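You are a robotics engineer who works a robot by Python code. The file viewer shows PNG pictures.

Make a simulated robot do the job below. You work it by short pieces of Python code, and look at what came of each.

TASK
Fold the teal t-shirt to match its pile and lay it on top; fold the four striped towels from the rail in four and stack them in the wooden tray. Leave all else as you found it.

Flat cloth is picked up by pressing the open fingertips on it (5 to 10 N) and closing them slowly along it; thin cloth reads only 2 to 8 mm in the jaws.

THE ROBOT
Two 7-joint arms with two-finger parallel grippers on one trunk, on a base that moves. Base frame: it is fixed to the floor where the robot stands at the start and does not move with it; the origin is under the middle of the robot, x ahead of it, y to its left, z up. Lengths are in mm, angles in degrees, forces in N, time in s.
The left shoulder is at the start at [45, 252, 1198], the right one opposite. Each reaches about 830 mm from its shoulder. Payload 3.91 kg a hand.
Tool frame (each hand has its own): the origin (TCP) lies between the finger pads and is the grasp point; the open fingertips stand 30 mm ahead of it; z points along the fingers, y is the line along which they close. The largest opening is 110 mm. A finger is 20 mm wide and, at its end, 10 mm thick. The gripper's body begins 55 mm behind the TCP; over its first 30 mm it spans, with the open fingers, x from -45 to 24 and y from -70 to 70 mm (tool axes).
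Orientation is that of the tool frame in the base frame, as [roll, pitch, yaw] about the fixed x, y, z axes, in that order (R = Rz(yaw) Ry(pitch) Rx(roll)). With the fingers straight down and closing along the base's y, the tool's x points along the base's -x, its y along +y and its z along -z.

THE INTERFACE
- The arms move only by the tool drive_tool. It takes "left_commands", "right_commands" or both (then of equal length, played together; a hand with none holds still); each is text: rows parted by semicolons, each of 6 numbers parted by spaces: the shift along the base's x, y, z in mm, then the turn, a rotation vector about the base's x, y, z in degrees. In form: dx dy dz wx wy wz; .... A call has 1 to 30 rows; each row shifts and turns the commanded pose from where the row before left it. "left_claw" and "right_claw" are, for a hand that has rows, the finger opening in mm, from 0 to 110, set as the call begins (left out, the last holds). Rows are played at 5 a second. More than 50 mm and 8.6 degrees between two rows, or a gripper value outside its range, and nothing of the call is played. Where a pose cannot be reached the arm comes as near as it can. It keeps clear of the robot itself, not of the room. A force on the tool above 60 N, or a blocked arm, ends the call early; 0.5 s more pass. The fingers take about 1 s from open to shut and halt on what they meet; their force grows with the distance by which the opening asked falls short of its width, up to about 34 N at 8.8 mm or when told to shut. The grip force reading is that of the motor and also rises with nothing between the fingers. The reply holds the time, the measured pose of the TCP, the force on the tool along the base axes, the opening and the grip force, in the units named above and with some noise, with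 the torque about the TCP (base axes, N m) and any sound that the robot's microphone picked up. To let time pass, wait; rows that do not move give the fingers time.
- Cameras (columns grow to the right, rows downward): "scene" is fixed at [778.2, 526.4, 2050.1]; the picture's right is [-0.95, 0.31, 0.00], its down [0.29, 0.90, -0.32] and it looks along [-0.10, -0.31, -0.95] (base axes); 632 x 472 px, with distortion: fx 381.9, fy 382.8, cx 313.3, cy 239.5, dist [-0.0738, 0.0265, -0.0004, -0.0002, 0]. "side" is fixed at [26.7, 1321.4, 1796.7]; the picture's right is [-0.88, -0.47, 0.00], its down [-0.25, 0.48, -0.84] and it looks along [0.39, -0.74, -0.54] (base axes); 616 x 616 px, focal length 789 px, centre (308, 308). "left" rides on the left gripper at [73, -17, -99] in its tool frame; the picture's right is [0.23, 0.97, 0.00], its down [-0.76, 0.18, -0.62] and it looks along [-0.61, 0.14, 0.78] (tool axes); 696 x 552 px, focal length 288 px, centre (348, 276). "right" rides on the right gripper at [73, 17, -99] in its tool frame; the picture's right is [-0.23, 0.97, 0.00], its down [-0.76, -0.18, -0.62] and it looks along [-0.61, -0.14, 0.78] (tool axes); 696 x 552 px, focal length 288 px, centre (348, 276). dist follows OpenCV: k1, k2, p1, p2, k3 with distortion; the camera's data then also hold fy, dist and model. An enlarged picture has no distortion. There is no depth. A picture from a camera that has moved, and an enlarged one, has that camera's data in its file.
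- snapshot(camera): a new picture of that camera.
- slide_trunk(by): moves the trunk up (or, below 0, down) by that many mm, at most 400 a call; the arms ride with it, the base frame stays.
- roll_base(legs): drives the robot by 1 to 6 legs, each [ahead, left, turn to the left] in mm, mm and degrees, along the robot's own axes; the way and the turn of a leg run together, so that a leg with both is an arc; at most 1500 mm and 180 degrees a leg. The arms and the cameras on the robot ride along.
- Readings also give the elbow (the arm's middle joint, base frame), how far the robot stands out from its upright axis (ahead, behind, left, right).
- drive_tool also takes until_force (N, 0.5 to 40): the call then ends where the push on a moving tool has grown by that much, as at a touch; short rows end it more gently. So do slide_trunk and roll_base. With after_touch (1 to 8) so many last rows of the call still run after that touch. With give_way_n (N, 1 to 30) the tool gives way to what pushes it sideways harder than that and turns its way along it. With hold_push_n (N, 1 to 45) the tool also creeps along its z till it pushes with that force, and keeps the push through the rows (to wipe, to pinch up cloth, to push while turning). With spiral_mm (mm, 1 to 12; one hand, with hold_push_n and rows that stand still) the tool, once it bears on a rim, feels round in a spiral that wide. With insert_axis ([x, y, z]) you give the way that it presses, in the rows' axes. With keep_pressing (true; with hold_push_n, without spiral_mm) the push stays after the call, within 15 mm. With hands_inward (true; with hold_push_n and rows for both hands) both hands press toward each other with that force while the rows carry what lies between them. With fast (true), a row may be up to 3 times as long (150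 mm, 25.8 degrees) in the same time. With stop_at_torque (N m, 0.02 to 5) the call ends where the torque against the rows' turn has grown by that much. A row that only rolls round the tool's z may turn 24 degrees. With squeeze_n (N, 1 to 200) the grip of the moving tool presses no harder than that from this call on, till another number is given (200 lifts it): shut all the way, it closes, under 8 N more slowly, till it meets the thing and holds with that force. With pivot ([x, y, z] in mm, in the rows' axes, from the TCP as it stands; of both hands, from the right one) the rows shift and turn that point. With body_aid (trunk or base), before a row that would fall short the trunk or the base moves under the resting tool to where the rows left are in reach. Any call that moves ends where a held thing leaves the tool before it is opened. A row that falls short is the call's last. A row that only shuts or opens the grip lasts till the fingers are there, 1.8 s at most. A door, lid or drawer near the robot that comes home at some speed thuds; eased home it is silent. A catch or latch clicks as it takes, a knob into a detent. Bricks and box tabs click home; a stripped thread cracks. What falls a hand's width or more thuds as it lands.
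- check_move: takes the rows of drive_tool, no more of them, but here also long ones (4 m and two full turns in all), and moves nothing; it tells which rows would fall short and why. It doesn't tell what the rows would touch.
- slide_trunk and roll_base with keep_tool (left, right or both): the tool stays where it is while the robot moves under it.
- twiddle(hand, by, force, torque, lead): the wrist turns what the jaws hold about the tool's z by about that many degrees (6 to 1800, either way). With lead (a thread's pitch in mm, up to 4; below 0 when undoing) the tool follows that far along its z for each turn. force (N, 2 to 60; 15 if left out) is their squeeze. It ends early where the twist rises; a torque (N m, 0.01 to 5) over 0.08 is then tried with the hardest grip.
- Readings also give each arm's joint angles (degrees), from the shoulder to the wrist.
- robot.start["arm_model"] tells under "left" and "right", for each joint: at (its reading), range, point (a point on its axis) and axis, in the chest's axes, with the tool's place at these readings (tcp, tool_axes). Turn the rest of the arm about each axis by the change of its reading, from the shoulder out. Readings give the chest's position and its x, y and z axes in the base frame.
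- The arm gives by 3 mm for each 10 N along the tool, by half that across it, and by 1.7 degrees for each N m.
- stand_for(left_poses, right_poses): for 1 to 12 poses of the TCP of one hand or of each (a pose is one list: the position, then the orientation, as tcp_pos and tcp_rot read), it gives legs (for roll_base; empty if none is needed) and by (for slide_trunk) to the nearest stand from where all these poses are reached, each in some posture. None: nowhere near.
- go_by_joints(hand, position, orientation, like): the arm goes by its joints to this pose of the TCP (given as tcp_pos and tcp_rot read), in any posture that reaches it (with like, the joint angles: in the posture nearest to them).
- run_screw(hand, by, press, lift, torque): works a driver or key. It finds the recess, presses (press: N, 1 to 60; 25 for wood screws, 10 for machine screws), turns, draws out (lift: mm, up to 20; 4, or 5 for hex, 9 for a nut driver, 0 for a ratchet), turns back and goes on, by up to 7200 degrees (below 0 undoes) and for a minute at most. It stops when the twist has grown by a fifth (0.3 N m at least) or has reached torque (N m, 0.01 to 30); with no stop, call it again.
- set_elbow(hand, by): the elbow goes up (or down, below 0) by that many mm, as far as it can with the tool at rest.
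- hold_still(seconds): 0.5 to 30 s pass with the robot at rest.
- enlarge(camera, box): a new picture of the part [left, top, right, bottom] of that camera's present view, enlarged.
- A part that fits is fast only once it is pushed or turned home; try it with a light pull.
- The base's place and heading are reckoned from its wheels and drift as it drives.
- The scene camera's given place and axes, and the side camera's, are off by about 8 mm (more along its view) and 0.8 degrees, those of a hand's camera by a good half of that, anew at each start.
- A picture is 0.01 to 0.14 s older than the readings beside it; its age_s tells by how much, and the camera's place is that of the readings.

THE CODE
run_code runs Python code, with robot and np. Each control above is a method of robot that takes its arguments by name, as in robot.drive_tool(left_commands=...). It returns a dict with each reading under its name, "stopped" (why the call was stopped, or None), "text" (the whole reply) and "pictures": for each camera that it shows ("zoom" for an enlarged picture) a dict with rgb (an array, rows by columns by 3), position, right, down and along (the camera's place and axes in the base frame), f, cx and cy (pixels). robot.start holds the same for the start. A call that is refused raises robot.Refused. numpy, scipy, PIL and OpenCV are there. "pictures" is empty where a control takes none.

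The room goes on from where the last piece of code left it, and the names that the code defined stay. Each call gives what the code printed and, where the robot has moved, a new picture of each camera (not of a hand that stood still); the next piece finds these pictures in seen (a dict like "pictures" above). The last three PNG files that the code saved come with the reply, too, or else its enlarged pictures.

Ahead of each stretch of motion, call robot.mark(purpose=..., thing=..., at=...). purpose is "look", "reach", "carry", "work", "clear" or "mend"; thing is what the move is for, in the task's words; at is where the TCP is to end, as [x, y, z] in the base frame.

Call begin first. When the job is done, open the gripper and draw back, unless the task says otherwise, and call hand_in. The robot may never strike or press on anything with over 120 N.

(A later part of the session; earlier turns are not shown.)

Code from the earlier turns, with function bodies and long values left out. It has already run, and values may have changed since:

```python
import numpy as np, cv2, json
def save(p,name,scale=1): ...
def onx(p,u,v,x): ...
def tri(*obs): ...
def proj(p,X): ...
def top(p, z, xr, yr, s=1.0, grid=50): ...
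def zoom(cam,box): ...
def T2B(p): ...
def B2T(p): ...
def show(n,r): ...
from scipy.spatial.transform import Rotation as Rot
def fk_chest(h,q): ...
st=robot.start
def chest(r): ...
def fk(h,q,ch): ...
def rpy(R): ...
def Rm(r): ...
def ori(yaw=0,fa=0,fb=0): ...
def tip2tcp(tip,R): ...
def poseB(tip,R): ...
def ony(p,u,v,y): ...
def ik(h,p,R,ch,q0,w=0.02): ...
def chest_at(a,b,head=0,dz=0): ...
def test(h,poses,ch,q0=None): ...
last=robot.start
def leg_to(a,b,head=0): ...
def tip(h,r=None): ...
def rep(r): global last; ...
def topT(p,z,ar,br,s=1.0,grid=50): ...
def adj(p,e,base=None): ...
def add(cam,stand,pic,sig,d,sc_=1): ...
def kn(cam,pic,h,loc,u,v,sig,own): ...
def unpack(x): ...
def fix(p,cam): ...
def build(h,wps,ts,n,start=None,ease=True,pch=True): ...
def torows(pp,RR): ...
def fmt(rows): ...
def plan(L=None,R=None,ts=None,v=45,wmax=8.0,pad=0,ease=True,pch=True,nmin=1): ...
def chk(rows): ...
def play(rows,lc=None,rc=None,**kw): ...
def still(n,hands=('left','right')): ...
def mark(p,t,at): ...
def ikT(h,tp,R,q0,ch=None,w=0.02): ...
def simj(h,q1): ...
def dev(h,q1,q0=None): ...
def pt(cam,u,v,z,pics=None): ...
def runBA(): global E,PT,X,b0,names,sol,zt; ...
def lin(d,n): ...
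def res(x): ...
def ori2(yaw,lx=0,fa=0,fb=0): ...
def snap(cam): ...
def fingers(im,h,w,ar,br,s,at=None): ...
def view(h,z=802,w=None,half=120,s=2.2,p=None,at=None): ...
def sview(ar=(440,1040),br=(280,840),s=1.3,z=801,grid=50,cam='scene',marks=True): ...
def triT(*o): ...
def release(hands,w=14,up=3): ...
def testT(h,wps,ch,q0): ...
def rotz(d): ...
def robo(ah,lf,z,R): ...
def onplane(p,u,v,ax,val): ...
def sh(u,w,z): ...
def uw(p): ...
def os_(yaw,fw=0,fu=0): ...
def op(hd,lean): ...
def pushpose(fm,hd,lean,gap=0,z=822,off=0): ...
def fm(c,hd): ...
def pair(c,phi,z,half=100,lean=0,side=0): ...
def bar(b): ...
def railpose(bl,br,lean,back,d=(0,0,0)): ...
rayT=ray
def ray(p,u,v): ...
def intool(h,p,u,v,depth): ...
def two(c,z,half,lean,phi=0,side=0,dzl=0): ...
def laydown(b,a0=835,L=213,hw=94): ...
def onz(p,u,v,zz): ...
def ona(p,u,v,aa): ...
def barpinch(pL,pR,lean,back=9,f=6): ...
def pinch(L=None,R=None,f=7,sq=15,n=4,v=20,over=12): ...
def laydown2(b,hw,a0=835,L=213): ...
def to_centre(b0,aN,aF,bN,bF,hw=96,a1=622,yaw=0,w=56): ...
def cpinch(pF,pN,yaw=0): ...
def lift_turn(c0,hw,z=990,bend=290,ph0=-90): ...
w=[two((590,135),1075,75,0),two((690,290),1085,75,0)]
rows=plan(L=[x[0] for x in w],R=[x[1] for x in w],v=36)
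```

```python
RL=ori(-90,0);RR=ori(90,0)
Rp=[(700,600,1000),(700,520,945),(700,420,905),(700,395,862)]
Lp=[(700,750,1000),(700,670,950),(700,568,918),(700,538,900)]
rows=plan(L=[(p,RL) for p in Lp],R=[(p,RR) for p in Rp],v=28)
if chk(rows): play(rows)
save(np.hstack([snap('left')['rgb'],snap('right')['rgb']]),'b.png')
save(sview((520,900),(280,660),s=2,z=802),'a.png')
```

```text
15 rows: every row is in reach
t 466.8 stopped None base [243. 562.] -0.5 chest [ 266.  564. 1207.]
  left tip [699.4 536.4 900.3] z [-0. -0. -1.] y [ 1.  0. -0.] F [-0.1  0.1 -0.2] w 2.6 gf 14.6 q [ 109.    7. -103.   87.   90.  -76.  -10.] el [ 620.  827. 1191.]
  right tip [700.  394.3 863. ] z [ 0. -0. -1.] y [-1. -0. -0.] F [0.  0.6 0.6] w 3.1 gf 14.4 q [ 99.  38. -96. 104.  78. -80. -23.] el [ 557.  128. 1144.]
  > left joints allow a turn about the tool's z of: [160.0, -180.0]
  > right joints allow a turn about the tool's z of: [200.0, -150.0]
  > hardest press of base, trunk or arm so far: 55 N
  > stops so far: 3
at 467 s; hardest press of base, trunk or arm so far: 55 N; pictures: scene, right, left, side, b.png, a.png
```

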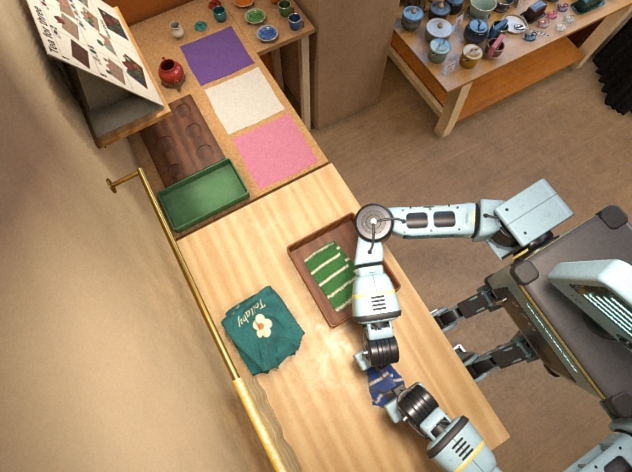

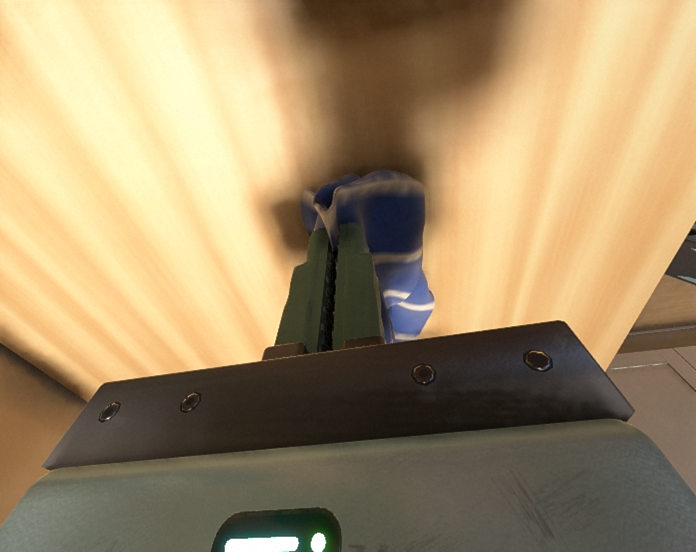

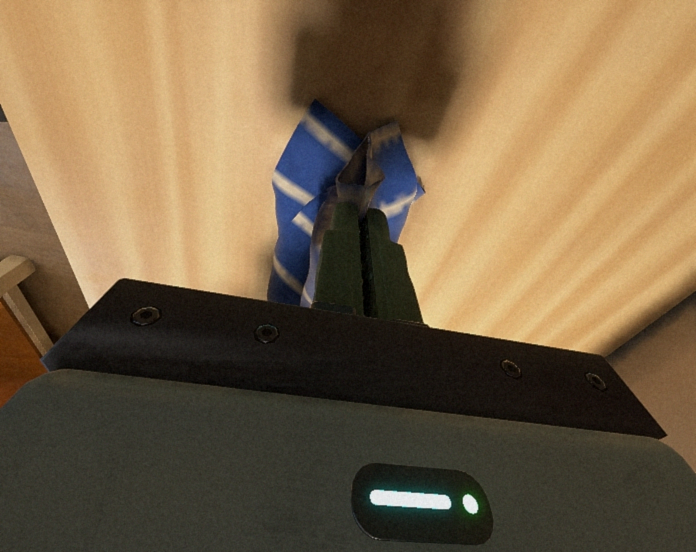

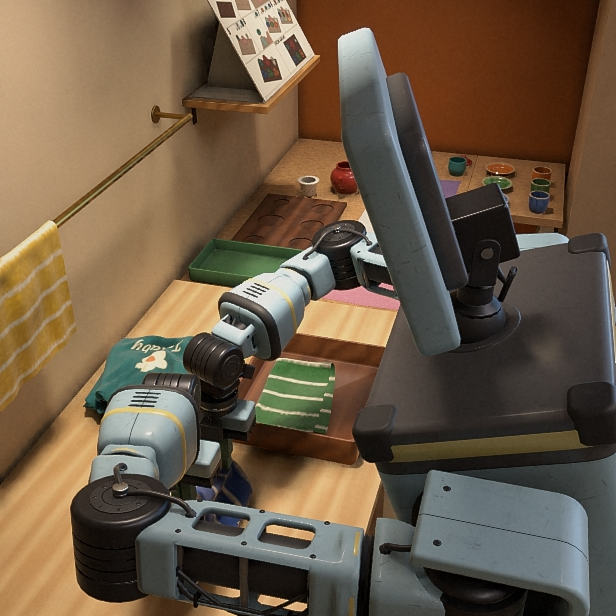

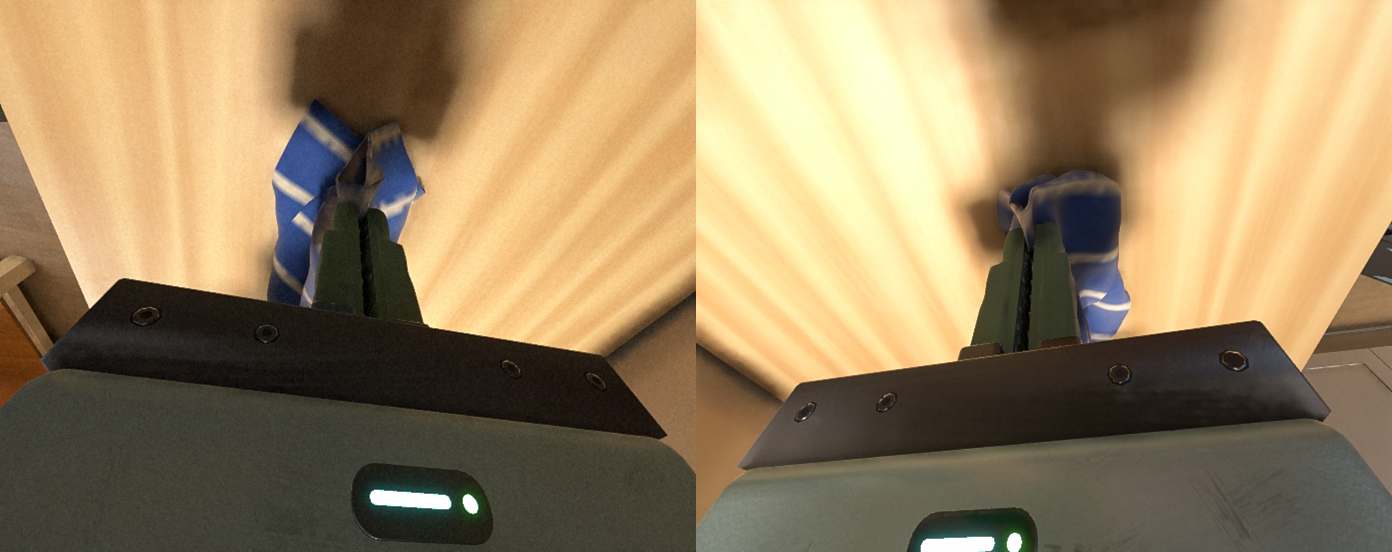

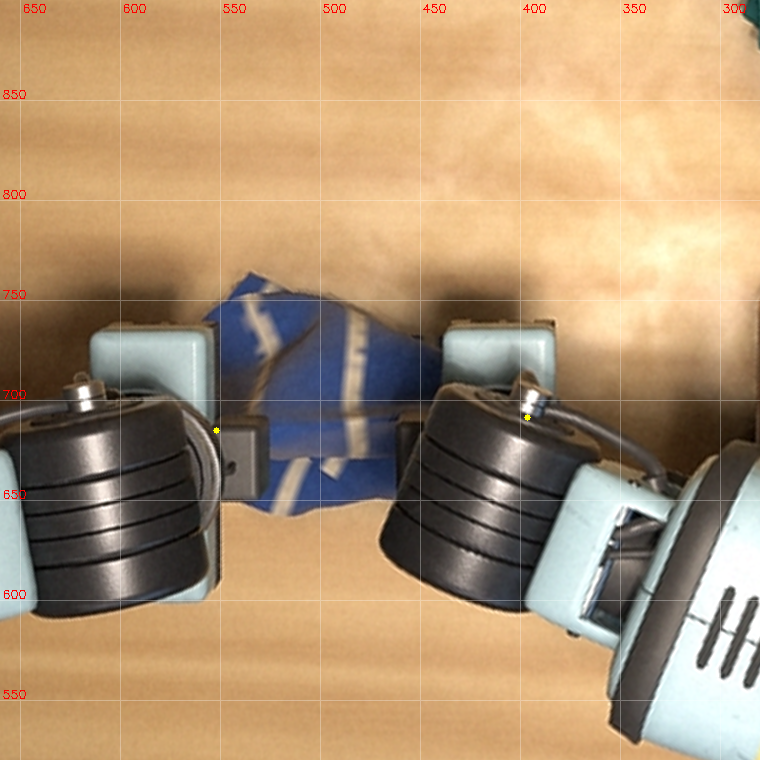

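```python
def tilted(c,tilt,yaw,half=75):
    Q=rotz(yaw)@Rot.from_euler('x',-tilt,degrees=True).as_matrix();c=np.array(c,float);e=Q@[0,1,0]
    return (c+half*e,Q@ori(-90,0)),(c-half*e,Q@ori(90,0))
ch=chest_at(243,562,0,dz=1207-chest(st)[0][2])
for cf,yf in[((830,562,1100),90),((830,520,1100),75)]:
    w=[tilted((700,480,1010),0,0)]+[tilted(np.array((700,500,1050))*(1-s)+np.array(cf)*s,95*s,yf*s) for s in(.2,.4,.6,.8,1)]
    testT('left',[x[0] for x in w],ch,last['left_joint angles']);testT('right',[x[1] for x in w],ch,last['right_joint angles'])
    rows=plan(L=[x[0] for x in w],R=[x[1] for x in w],v=40);chk(rows)
print([j['range'] for j in robot.start['arm_model']['left']['joints']] if 'joints' in robot.start['arm_model']['left'] else robot.start['arm_model']['left'])
```

```text
left [ 700.  555. 1010.] err 0.0 [119.  12. -96.  92.  99. -85. -10.] elbow [ 616.  851. 1251.] d 488
  left [ 704.  580. 1036.] err 0.0 [117.  28. -91. 107.  94. -72.   7.] elbow [ 593.  944. 1238.] d 430
  left [ 717.  573. 1024.] err 0.0 [107.  36. -87. 120.  68. -60.  35.] elbow [ 575.  984. 1187.] d 374
  left [ 745.  561. 1017.] err 0.0 [ 91.  34. -82. 126.  27. -65.  63.] elbow [ 566.  976. 1109.] d 346
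  left [ 787.  555. 1017.] err 0.0 [ 80.  25. -84. 119. -10. -75.  79.] elbow [ 563.  928. 1049.] d 376
  left [ 837.  562. 1025.] err 0.0 [ 78.  14. -89. 100. -36. -86.  91.] elbow [ 569.  866. 1028.] d 458
  right [ 700.  405. 1010.] err 0.0 [112.  38. -88. 108.  93. -93. -20.] elbow [ 567.  127. 1213.] d 424
  right [ 748.  445. 1084.] err 0.0 [ 123.   19.  -92.   91.   91. -108.  -38.] elbow [ 604.  230. 1273.] d 492
  right [ 787.  477. 1116.] err 0.0 [ 129.    7.  -99.   86.   80. -109.  -54.] elbow [ 604.  296. 1306.] d 510
  right [ 811.  513. 1143.] err 0.0 [ 134.    2. -107.   91.   65. -104.  -61.] elbow [ 595.  328. 1329.] d 491
  right [ 821.  544. 1163.] err 0.0 [ 138.    1. -115.  103.   46.  -98.  -59.] elbow [ 588.  332. 1346.] d 447
  right [ 823.  562. 1175.] err 0.0 [ 139.    2. -127.  112.   18.  -95.  -49.] elbow [ 587.  321. 1348.] d 407
21 rows: every row is in reach
  left [ 700.  555. 1010.] err 0.0 [119.  12. -96.  92.  99. -85. -10.] elbow [ 616.  851. 1251.] d 488
  left [ 708.  572. 1036.] err 0.0 [117.  27. -91. 105.  95. -72.   3.] elbow [ 597.  936. 1237.] d 439
  left [ 722.  559. 1024.] err 0.0 [107.  34. -88. 116.  73. -57.  26.] elbow [ 580.  976. 1189.] d 392
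  left [ 749.  541. 1017.] err 0.0 [ 90.  34. -80. 122.  34. -56.  51.] elbow [ 565.  974. 1105.] d 366
  left [ 788.  525. 1017.] err 0.0 [ 74.  26. -76. 117.  -6. -59.  68.] elbow [ 547.  932. 1025.] d 387
  left [ 836.  518. 1025.] err 0.0 [ 69.  15. -78. 100. -41. -64.  86.] elbow [543. 872. 992.] d 456
  right [ 700.  405. 1010.] err 0.0 [112.  38. -88. 108.  93. -93. -20.] elbow [ 567.  127. 1213.] d 424
  right [ 744.  436. 1084.] err 0.0 [ 123.   20.  -92.   92.   92. -108.  -35.] elbow [ 602.  223. 1272.] d 488
  right [ 782.  457. 1116.] err 0.0 [ 129.    9.  -99.   86.   81. -111.  -50.] elbow [ 604.  286. 1304.] d 509
  right [ 807.  483. 1143.] err 0.0 [ 134.    3. -107.   89.   68. -109.  -57.] elbow [ 596.  323. 1327.] d 497
  right [ 820.  507. 1163.] err 0.0 [ 138.    0. -116.   99.   52. -105.  -56.] elbow [ 588.  337. 1344.] d 461
  right [ 824.  522. 1175.] err 0.0 [ 140.   -1. -128.  108.   31. -104.  -48.] elbow [ 584.  341. 1351.] d 423
20 rows: every row is in reach
{'at': [16.06, 123.7, 43.06, 116.65, -41.89, 102.77, -132.87], 'range': [[-66.0, 170.0], [-23.0, 147.0], [-147.0, 147.0], [2.0, 144.0], [-164.0, 164.0], [-115.0, 115.0], [-172.0, 172.0]], 'point': [[20.0, 182.0, 0.0], [20.0, 252.0, 0.0], [4.7, 335.1, 53.2], [-14.7, 517.5, 199.9], [43.1, 464.8, 266.5], [159.3, 316.1, 356.2], [177.7, 316.3, 304.4]], 'axis': [[0.0, -1.0, 0.0], [0.961, 0.0, 0.2766], [0.1535, -0.832, -0.5332], [0.8243, 0.4054, -0.3952], [-0.5559, 0.7118, -0.4294], [0.6852, 0.6848, 0.248], [-0.336, -0.0049, 0.9419]], 'slides': [False, False, False, False, False, False, False], 'tcp': [223.1, 317.0, 177.2], 'tool_axes': [[-0.9418, -0.0062, -0.336], [-0.0074, 1.0, 0.0025], [0.336, 0.0049, -0.9419]]}
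at 467 s; hardest press of base, trunk or arm so far: 55 N; pictures: scene, side
```

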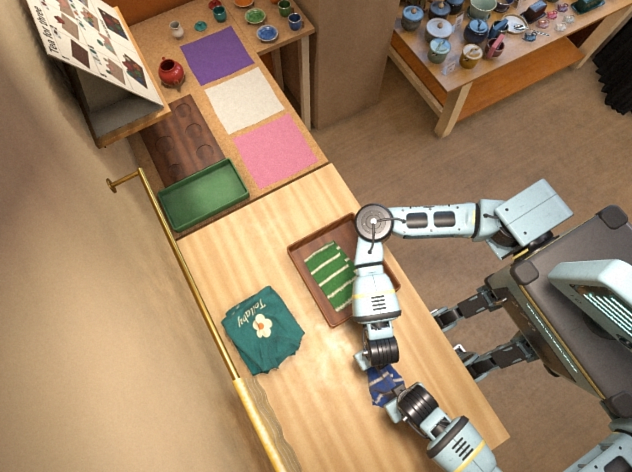

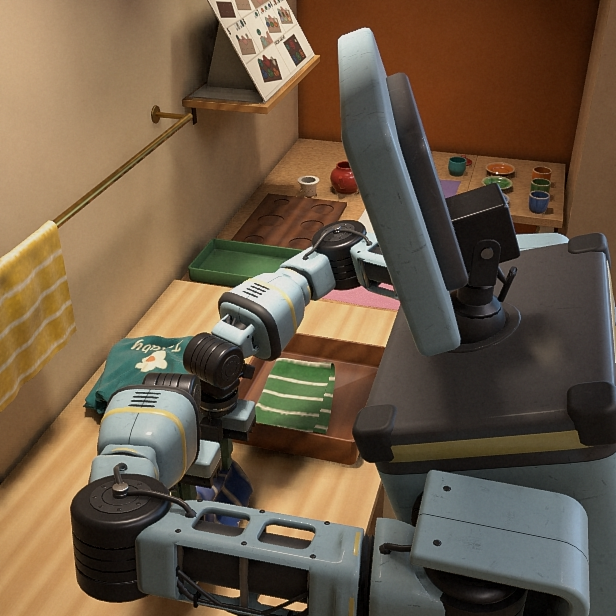

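```python
print(tip('left')[0],tip('right')[0],last['time'])
cf=(820,562,1100)
mark('mend','striped towel',cf)
w=[tilted((700,480,1010),0,0,74)]+[tilted(np.array((700,500,1050))*(1-s)+np.array(cf)*s,92*s,88*s,74) for s in(.2,.4,.6,.8,1)]
rows=plan(L=[x[0] for x in w],R=[x[1] for x in w],v=36,wmax=7)
if chk(rows): play(rows)
save(np.hstack([zoom('left',(200,40,520,340))['rgb'],zoom('right',(170,40,490,340))['rgb']]),'b.png')
```

```text
[699.39700129 536.42910909 900.30022846] [700.02339195 394.32245287 863.00022846] 466.8
23 rows: every row is in reach
t 471.9 stopped None base [243. 562.] -0.5 chest [ 266.  564. 1208.]
  left tip [ 822.4  562.1 1025.9] z [ 1.   -0.03  0.03] y [ 0.03  1.   -0.  ] F [ 1.4 -1.1  0.4] w 2.6 gf 14.3 q [ 83.  16. -94. 104. -29. -89.  94.] el [ 580.  875. 1056.]
  right tip [ 817.8  562.  1172.9] z [ 1.   -0.03  0.03] y [-0.03 -1.    0.  ] F [ 1.1 -0.6 -2. ] w 3.1 gf 14.5 q [ 143.   -1. -128.  112.   26.  -92.  -46.] el [ 570.  339. 1370.]
  > left joints allow a turn about the tool's z of: [160.0, -120.0]
  > right joints allow a turn about the tool's z of: [320.0, -40.0]
  > hardest press of base, trunk or arm so far: 55 N
  > stops so far: 3
at 472 s; hardest press of base, trunk or arm so far: 55 N; pictures: scene, right, left, side, b.png
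```

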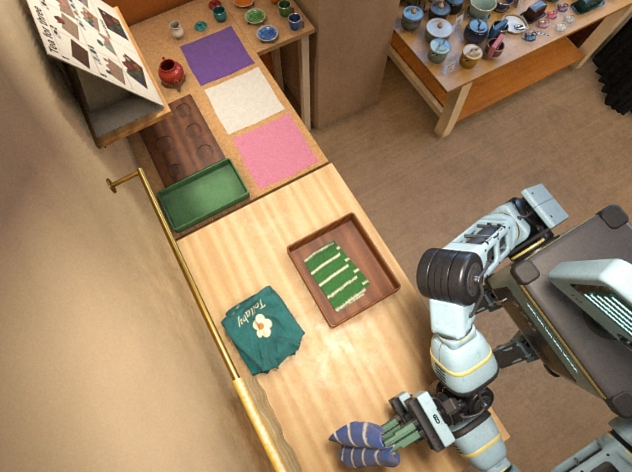

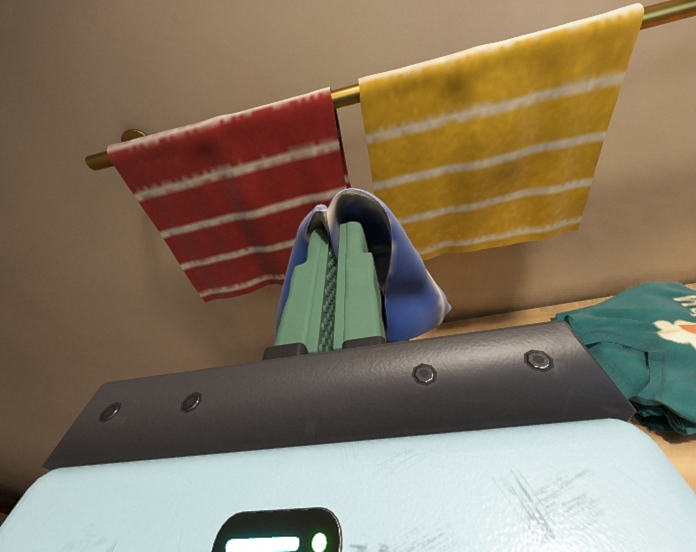

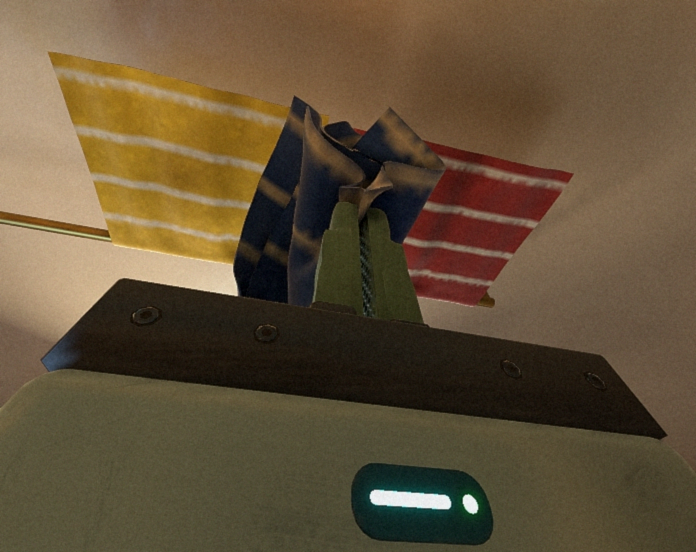

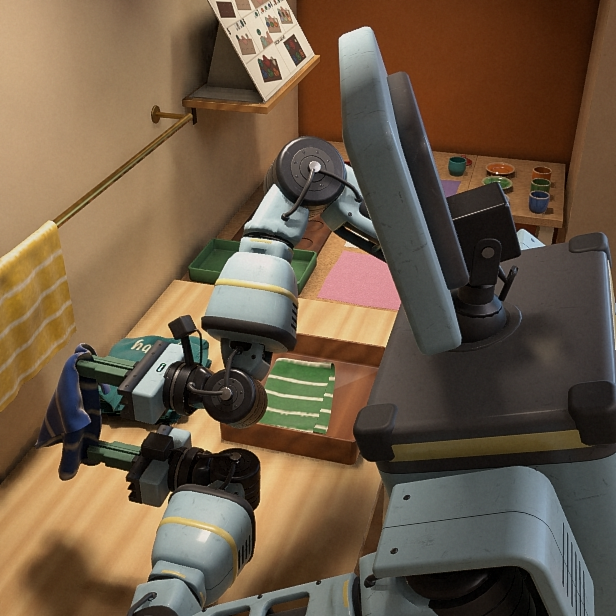

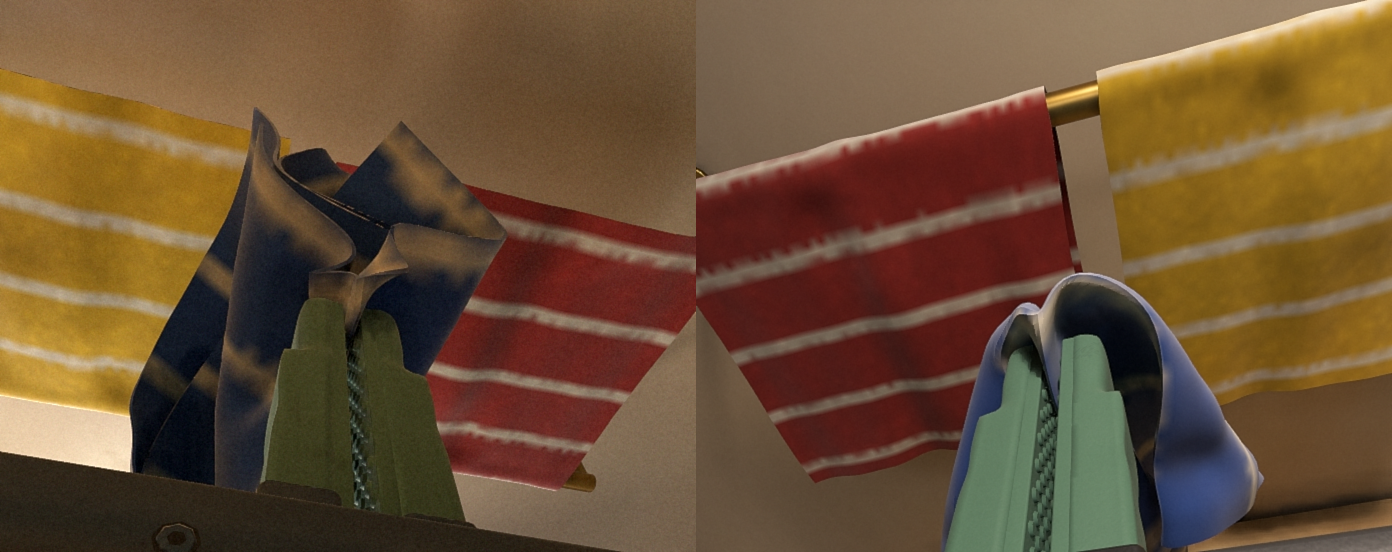

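```python
save(zoom('side',(10,330,170,490)),'a.png');save(zoom('scene',(315,400,415,472)),'b.png');save(zoom('left',(230,80,470,320)),'c.png')
```

```text
at 473 s; hardest press of base, trunk or arm so far: 55 N; pictures: a.png, b.png, c.png
```

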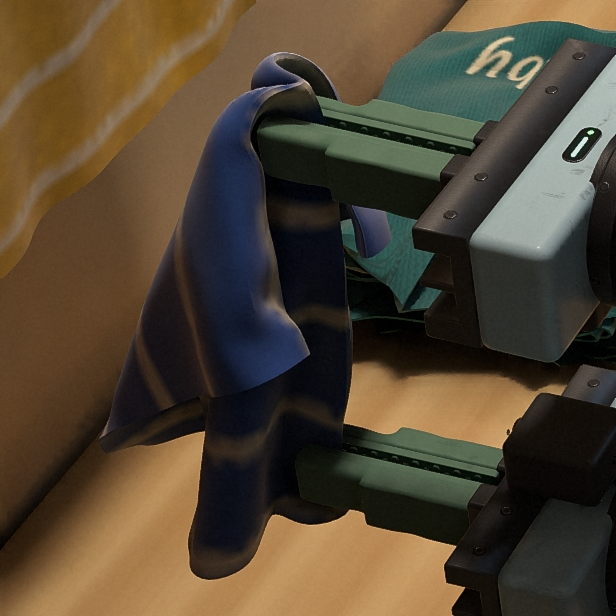

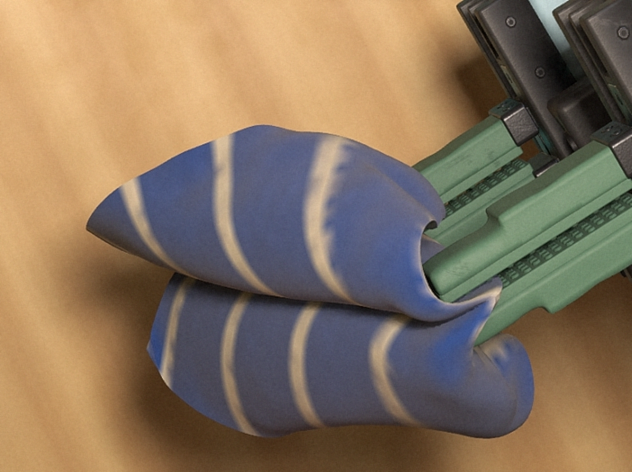

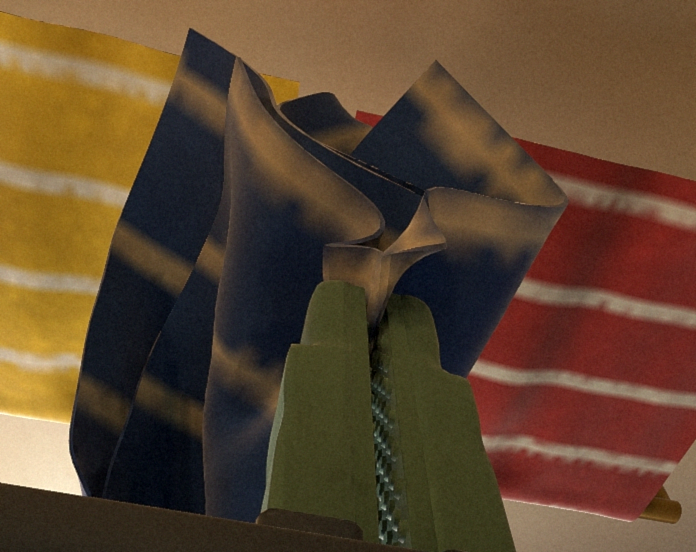

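```python
za=fix(zoom('side',(10,330,170,490)),'side');zc=fix(zoom('scene',(315,400,415,472)),'scene')
for uv in[(533,385),(525,350),(500,425)]:
    print(uv,triT((za,310,355),(zc,*uv)))
print('tip fwd',triT((za,100,440),(zc,88,230)),triT((za,100,440),(zc,148,348)))
def onb(p,u,v,bb):
    o,d=rayT(p,u,v);return (o+d*(bb-o[1])/d[1]).round(0)
print('right fingertip seen',onb(za,258,135,572),'left',onb(za,298,465,572))
ch=chest_at(243,562,0,dz=1207-chest(st)[0][2])
def hor(pitch,yaw=0,roll=0):
    # left hand pointing along +a, camera down, pitched up
    R0=np.array([[0,0,1],[0,1,0],[-1,0,0.]])
    return rotz(yaw)@Rot.from_euler('y',-pitch,degrees=True).as_matrix()@Rot.from_euler('x',roll,degrees=True).as_matrix()@R0
print(tip('left')[1].round(2),hor(0).round(2))
for p,y in[(30,0),(30,-15),(20,-20)]:
    R=hor(p,y);testT('left',[(np.array((805,602,1100))-55*R[:,2],R),((805,602,1100),R)],ch,last['left_joint angles'])
```

```text
(533, 385) (array([ 794.5,  612.7, 1114. ]), [5.5, 5.5])
(525, 350) (array([ 794. ,  606. , 1109.2]), [1.2, 1.2])
(500, 425) (array([ 804.1,  613.3, 1111.3]), [13.7, 13.7])
tip fwd (array([929.1, 528.6, 973. ]), [18.9, 18.9]) (array([ 917.6,  563. , 1003.6]), [5.1, 5.1])
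right fingertip seen [ 820.  572. 1174.] left [ 832.  572. 1019.]
[[ 0.03  0.03  1.  ]
 [-0.    1.   -0.03]
 [-1.   -0.    0.03]] [[ 0.  0.  1.]
 [ 0.  1.  0.]
 [-1.  0.  0.]]
  left [ 757.  602. 1072.] err 0.0 [  83.   20. -105.  108.  -61. -102.   99.] elbow [ 573.  898. 1048.] d 424
  left [ 805  602 1100] err 0.0 [  87.   20. -102.  104.  -56.  -96.  101.] elbow [ 584.  899. 1070.] d 443
  left [ 759.  614. 1072.] err 0.0 [  86.   30. -108.  113.  -65.  -88.  111.] elbow [ 561.  954. 1067.] d 402
  left [ 805  602 1100] err 0.0 [  89.   27. -104.  108.  -59.  -82.  113.] elbow [ 575.  941. 1086.] d 426
  left [ 756.  620. 1081.] err 0.0 [  86.   37. -103.  123.  -55.  -77.  107.] elbow [ 546.  989. 1081.] d 358
  left [ 805  602 1100] err 0.0 [  90.   33. -100.  115.  -50.  -72.  109.] elbow [ 564.  969. 1096.] d 394
at 473 s; hardest press of base, trunk or arm so far: 55 N; pictures: 757_zoom.png, 758_zoom.png
```

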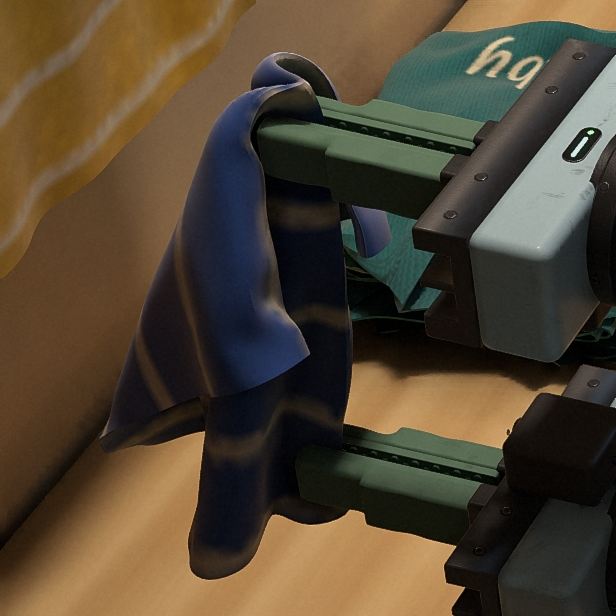

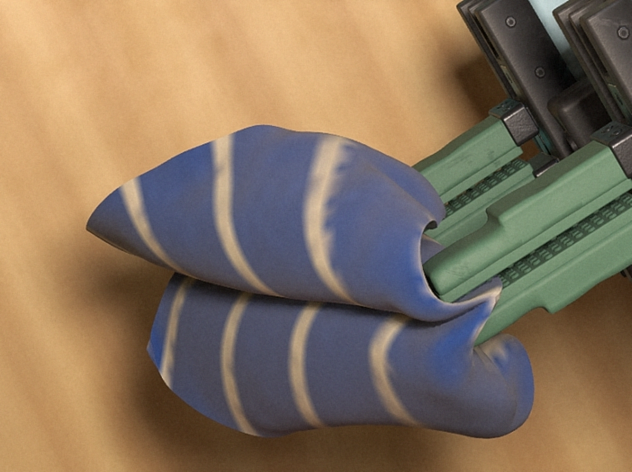

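```python
Rg=hor(30,-8)
mark('mend','striped towel',(812,600,1122))
p0,R0=tip('left')
rows=plan(L=[(p0+[-55,6,0],hor(5,-3)),((750,604,1072),Rg)],v=28)
if chk(rows): play({'left':np.vstack([np.zeros((1,6)),rows['left']])},28)
za=fix(zoom('side',(10,330,170,490)),'side');zc=fix(zoom('scene',(315,400,415,472)),'scene');zl=fix(zoom('left',(230,80,470,320)),'left')
save(za,'a.png');save(zc,'b.png');save(zl,'c.png')
```

```text
7 rows: every row is in reach
t 475.5 stopped None base [243. 562.] -0.5 chest [ 266.  564. 1207.]
  left tip [ 750.7  604.1 1071.8] z [ 0.86 -0.12  0.5 ] y [0.13 0.99 0.  ] F [ 3.  -0.7  0. ] w 27.7 gf 0.1 q [  84.   24. -108.  112.  -62.  -96.  104.] el [ 569.  922. 1059.]
  right tip [ 818.   561.8 1172.9] z [ 1.   -0.04  0.03] y [-0.04 -1.    0.  ] F [ 1.1 -0.5 -2. ] w 3.1 gf 14.3 q [ 143.   -1. -128.  112.   26.  -92.  -46.] el [ 570.  339. 1369.]
  > left joints allow a turn about the tool's z of: [290.0, -70.0]
  > hardest press of base, trunk or arm so far: 55 N
  > stops so far: 3
at 476 s; hardest press of base, trunk or arm so far: 55 N; pictures: scene, left, side, a.png, b.png, c.png
```

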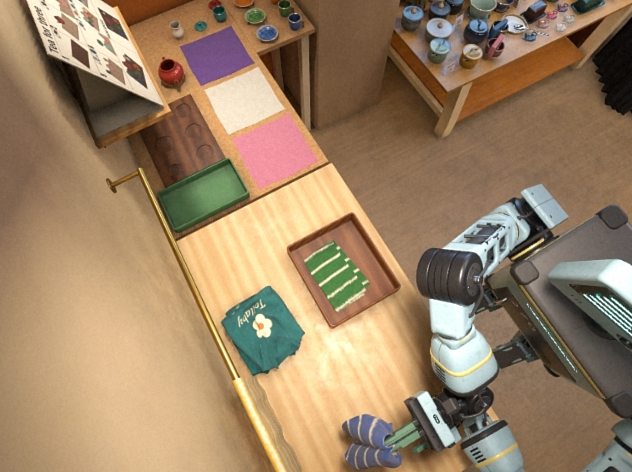

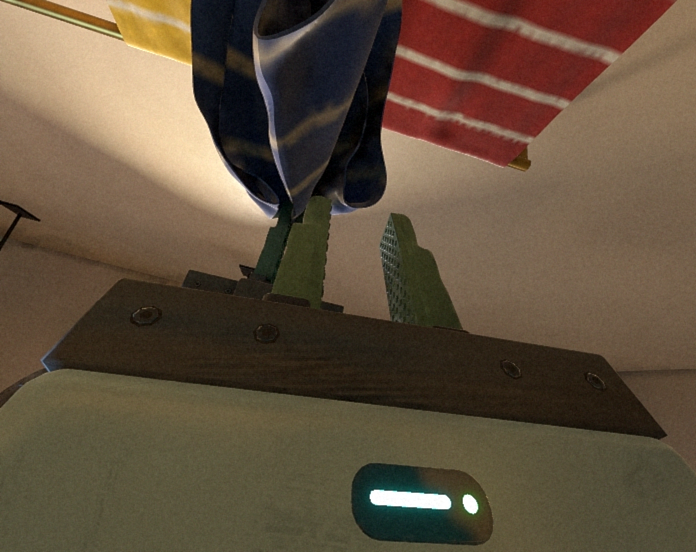

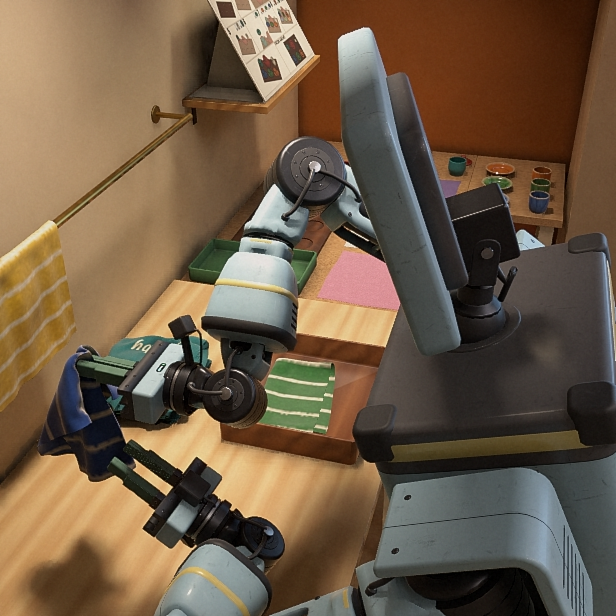

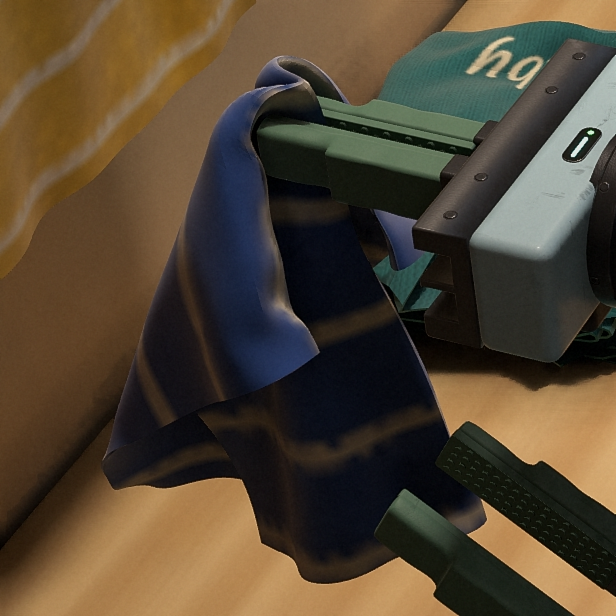

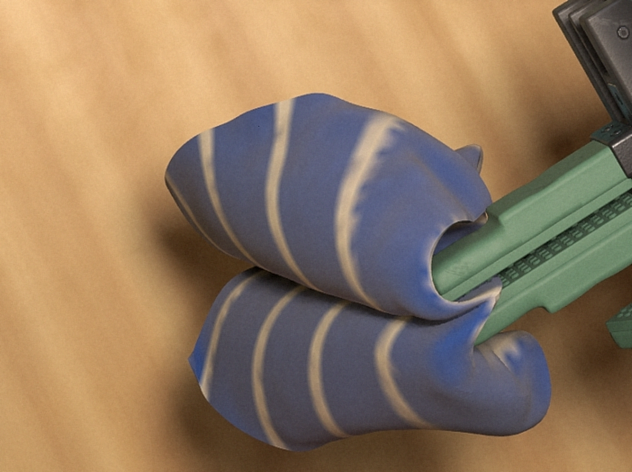

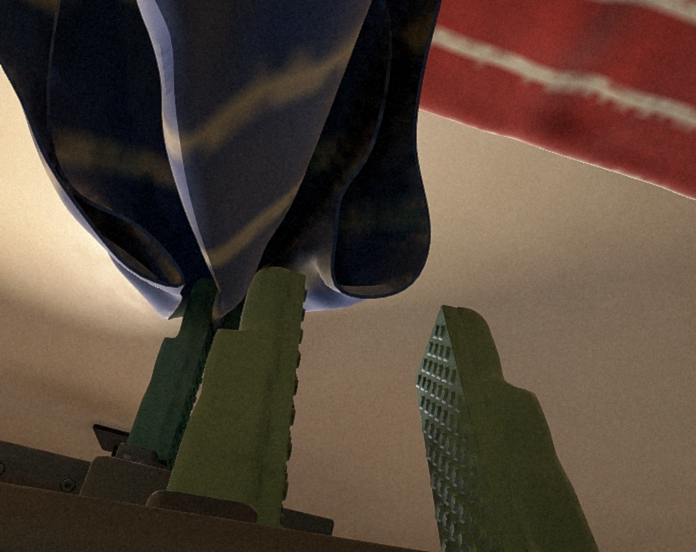

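```python
t,R=tip('left')
for uv in[(380,297),(335,285),(428,262),(405,292)]:
    X,e=triT((za,319,353),(zl,*uv));print(uv,X,e,(R.T@(X-t)).round(1))
# where the side camera sees the fingertips vs the told pose
for s in(-1,1):
    for x in(-10,10):
        print(s,x,proj(za,T2B(t+R@[x,s*(14+5),0])[None]).round(0))
print(proj(za,T2B(tip('right')[0])[None]).round(0))
for d in(45,50,55,60): print(d,intool('left',zl,380,297,d),intool('left',zl,333,270,d)[1],intool('left',zl,430,250,d)[1])
```

```text
(380, 297) [ 788.3  607.6 1112.4] [0.6, 0.6] [-16.4   8.6  52.3]
(335, 285) [ 789.4  598.  1108.9] [4.8, 4.8] [-12.2  -0.7  52.5]
(428, 262) [ 793.9  611.1 1105.9] [8.8, 8.8] [-8.2 12.8 53.4]
(405, 292) [ 789.4  611.3 1111.8] [4.2, 4.2] [-15.6  12.4  52.5]
-1 -10 [[478. 406.]]
-1 10 [[460. 436.]]
1 -10 [[415. 476.]]
1 10 [[398. 505.]]
[[278. 122.]]
45 (array([ 783.9,  607.5, 1105.5]), array([-12.7,   8. ,  45. ])) [-7.5 -6.7 45. ] [ 3.6 17.9 45. ]
50 (array([ 787.1,  607.9, 1110. ]), array([-15. ,   8.7,  50. ])) [-9.7 -6.3 50. ] [ 1.7 18.9 50. ]
55 (array([ 790.3,  608.2, 1114.6]), array([-17.3,   9.5,  55. ])) [-11.9  -6.   55. ] [-0.2 19.9 55. ]
60 (array([ 793.5,  608.5, 1119.1]), array([-19.7,  10.2,  60. ])) [-14.1  -5.7  60. ] [-2. 21. 60.]
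at 476 s; hardest press of base, trunk or arm so far: 55 N; pictures: none, as the robot has not moved
```

```python
g=np.array((812,602.5,1127))
rows=plan(L=[(g-42*Rg[:,2],Rg),(g,Rg)],v=18)
if chk(rows):
    play(rows,38)
    zl=fix(zoom('left',(230,80,470,320)),'left');save(zl,'c.png')
    save(zoom('side',(10,330,170,490)),'a.png')
```

```text
6 rows: every row is in reach
t 478.5 stopped None base [243. 562.] -0.5 chest [ 266.  564. 1207.]
  left tip [ 812.5  602.4 1127.3] z [ 0.86 -0.12  0.5 ] y [ 0.14  0.99 -0.  ] F [ 2.9 -0.7  0.3] w 37.6 gf 0.1 q [  92.   24. -102.  108.  -54.  -88.  106.] el [ 584.  925. 1097.]
  right tip [ 817.9  561.8 1172.9] z [ 1.   -0.03  0.03] y [-0.03 -1.    0.  ] F [ 1.3 -0.4 -1.8] w 3.1 gf 13.8 q [ 143.   -1. -128.  112.   26.  -92.  -46.] el [ 570.  339. 1369.]
  > left joints allow a turn about the tool's z of: [200.0, -80.0]
  > hardest press of base, trunk or arm so far: 55 N
  > stops so far: 3
at 479 s; hardest press of base, trunk or arm so far: 55 N; pictures: scene, left, side, c.png, a.png
```

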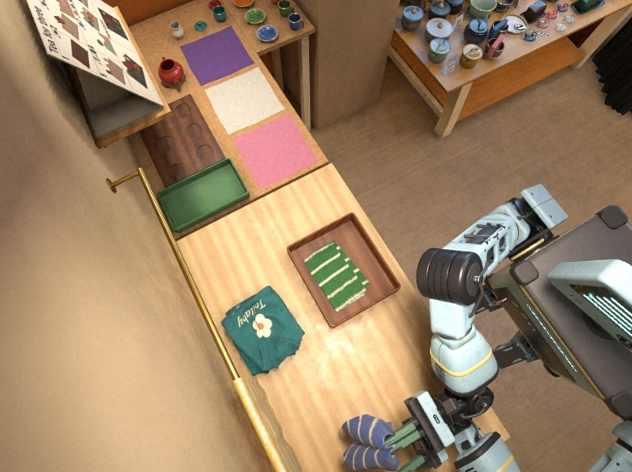

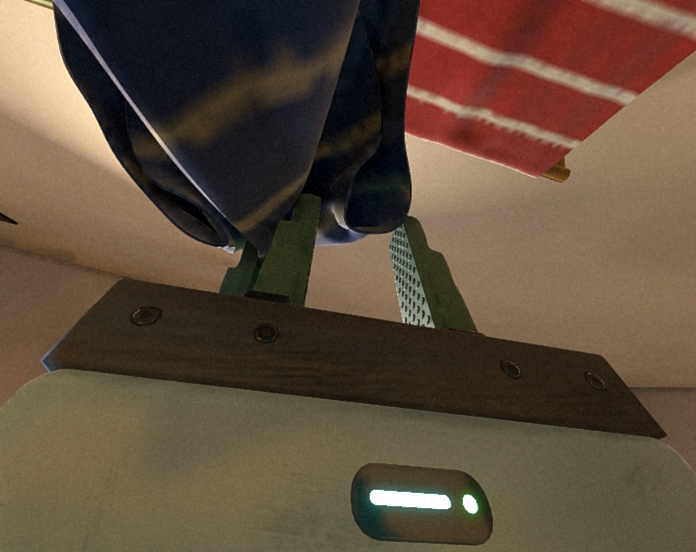

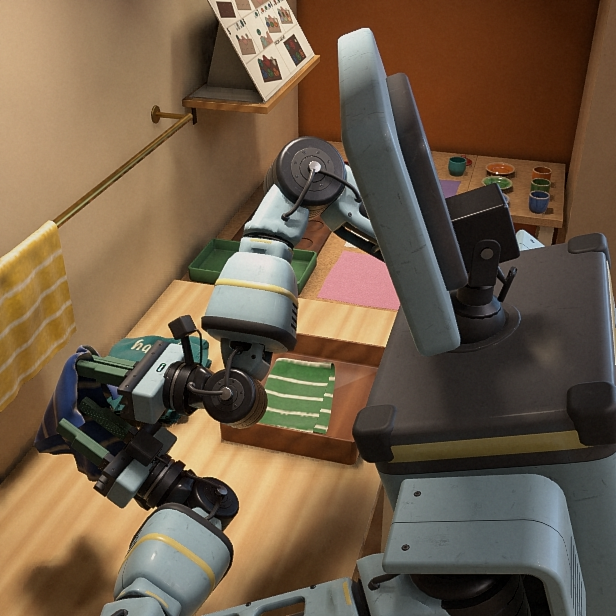

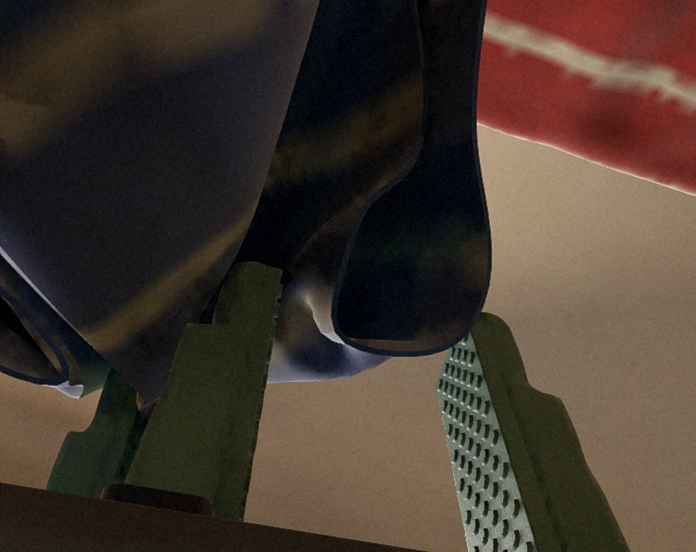

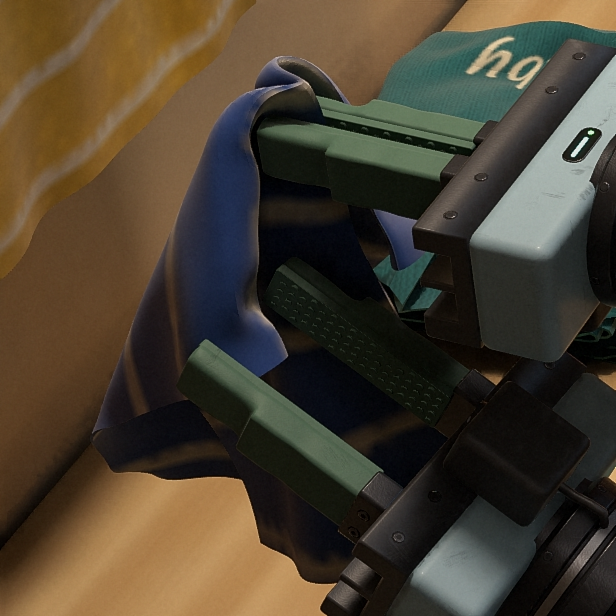

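```python
za=fix(zoom('side',(10,330,170,490)),'side')
t,R=tip('left')
for uv in[(410,353),(340,335),(480,315),(450,345)]:
    X,e=triT((za,287+13,355-13),(zl,*uv));print(uv,X,e,(R.T@(X-t)).round(1))
for d in(-20,-15,-10,-5,0): print(d,intool('left',zl,410,353,d)[1],intool('left',zl,335,310,d)[1],intool('left',zl,490,270,d)[1])
for s in(-1,1):
    for x in(-10,10):
        print(s,x,proj(za,T2B(t+R@[x,s*(19+5),0])[None]).round(0))
```

```text
(410, 353) [ 798.2  607.7 1112.2] [3.8, 3.8] [  5.6   3.3 -20.5]
(340, 335) [ 799.3  598.2 1109. ] [1.6, 1.6] [  9.6  -6.  -20. ]
(480, 315) [ 802.   611.4 1106.6] [10.9, 10.9] [ 12.1   7.5 -20.5]
(450, 345) [ 799.2  611.3 1111. ] [7.6, 7.6] [  6.9   7.  -20.7]
-20 [  7.7   6.5 -20. ] [ 13.4  -9.1 -20. ] [ 26.5  15.5 -20. ]
-15 [  4.9   7.6 -15. ] [ 10.9  -8.7 -15. ] [ 24.6  17.1 -15. ]
-10 [  2.1   8.8 -10. ] [  8.4  -8.3 -10. ] [ 22.7  18.6 -10. ]
-5 [-0.7  9.9 -5. ] [ 5.8 -7.9 -5. ] [20.7 20.2 -5. ]
0 [-3.5 11.  -0. ] [ 3.3 -7.4  0. ] [18.8 21.8 -0. ]
-1 -10 [[305. 242.]]
-1 10 [[290. 274.]]
1 -10 [[218. 326.]]
1 10 [[203. 358.]]
at 479 s; hardest press of base, trunk or arm so far: 55 N; pictures: 770_zoom.png
```

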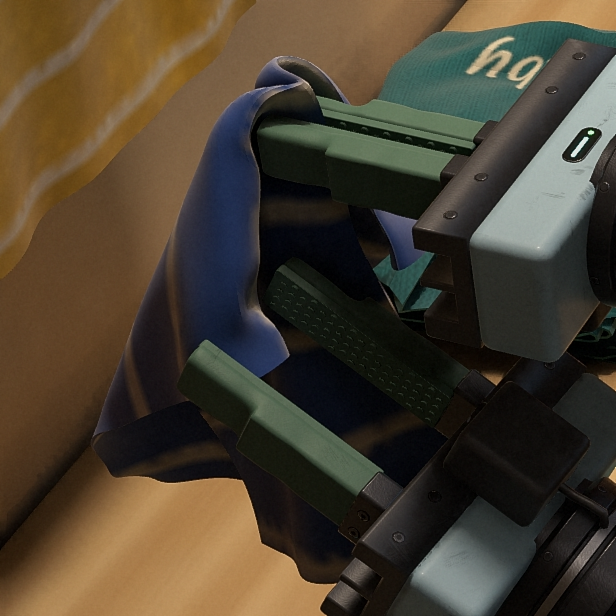

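```python
play(plan(L=[((816,606,1133),Rg)],v=10))
play(still(3,('left',)),0,squeeze_n=15)
zl=fix(zoom('left',(230,80,470,320)),'left');save(zl,'c.png')
save(zoom('side',(10,330,170,490)),'a.png')
```

```text
t 479.7 stopped None base [243. 562.] -0.5 chest [ 266.  564. 1207.]
  left tip [ 815.4  606.  1132.7] z [ 0.86 -0.12  0.5 ] y [ 0.14  0.99 -0.  ] F [ 2.8 -0.7  0.2] w 37.6 gf 0.1 q [  93.   25. -102.  108.  -53.  -88.  107.] el [ 586.  928. 1104.]
  right tip [ 818.   561.8 1172.7] z [ 1.   -0.04  0.03] y [-0.04 -1.    0.  ] F [ 1.2 -0.5 -2. ] w 3.1 gf 13.8 q [ 143.   -1. -128.  112.   26.  -92.  -46.] el [ 570.  339. 1369.]
  > left joints allow a turn about the tool's z of: [200.0, -80.0]
  > hardest press of base, trunk or arm so far: 55 N
  > stops so far: 3
t 482.3 stopped None base [243. 562.] -0.5 chest [ 266.  563. 1207.]
  left tip [ 815.5  605.3 1132.7] z [ 0.86 -0.12  0.5 ] y [ 0.14  0.99 -0.  ] F [ 2.6 -1.6  1.6] w 3.1 gf 14.2 q [  93.   25. -102.  108.  -53.  -88.  107.] el [ 586.  928. 1104.]
  right tip [ 817.9  562.  1172.6] z [ 1.   -0.03  0.03] y [-0.03 -1.    0.  ] F [ 1.3  0.7 -3.1] w 3.1 gf 14.6 q [ 143.   -1. -128.  112.   26.  -92.  -46.] el [ 570.  339. 1369.]
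  > left joints allow a turn about the tool's z of: [200.0, -80.0]
  > hardest press of base, trunk or arm so far: 55 N
  > stops so far: 3
at 482 s; hardest press of base, trunk or arm so far: 55 N; pictures: scene, left, side, c.png, a.png
```

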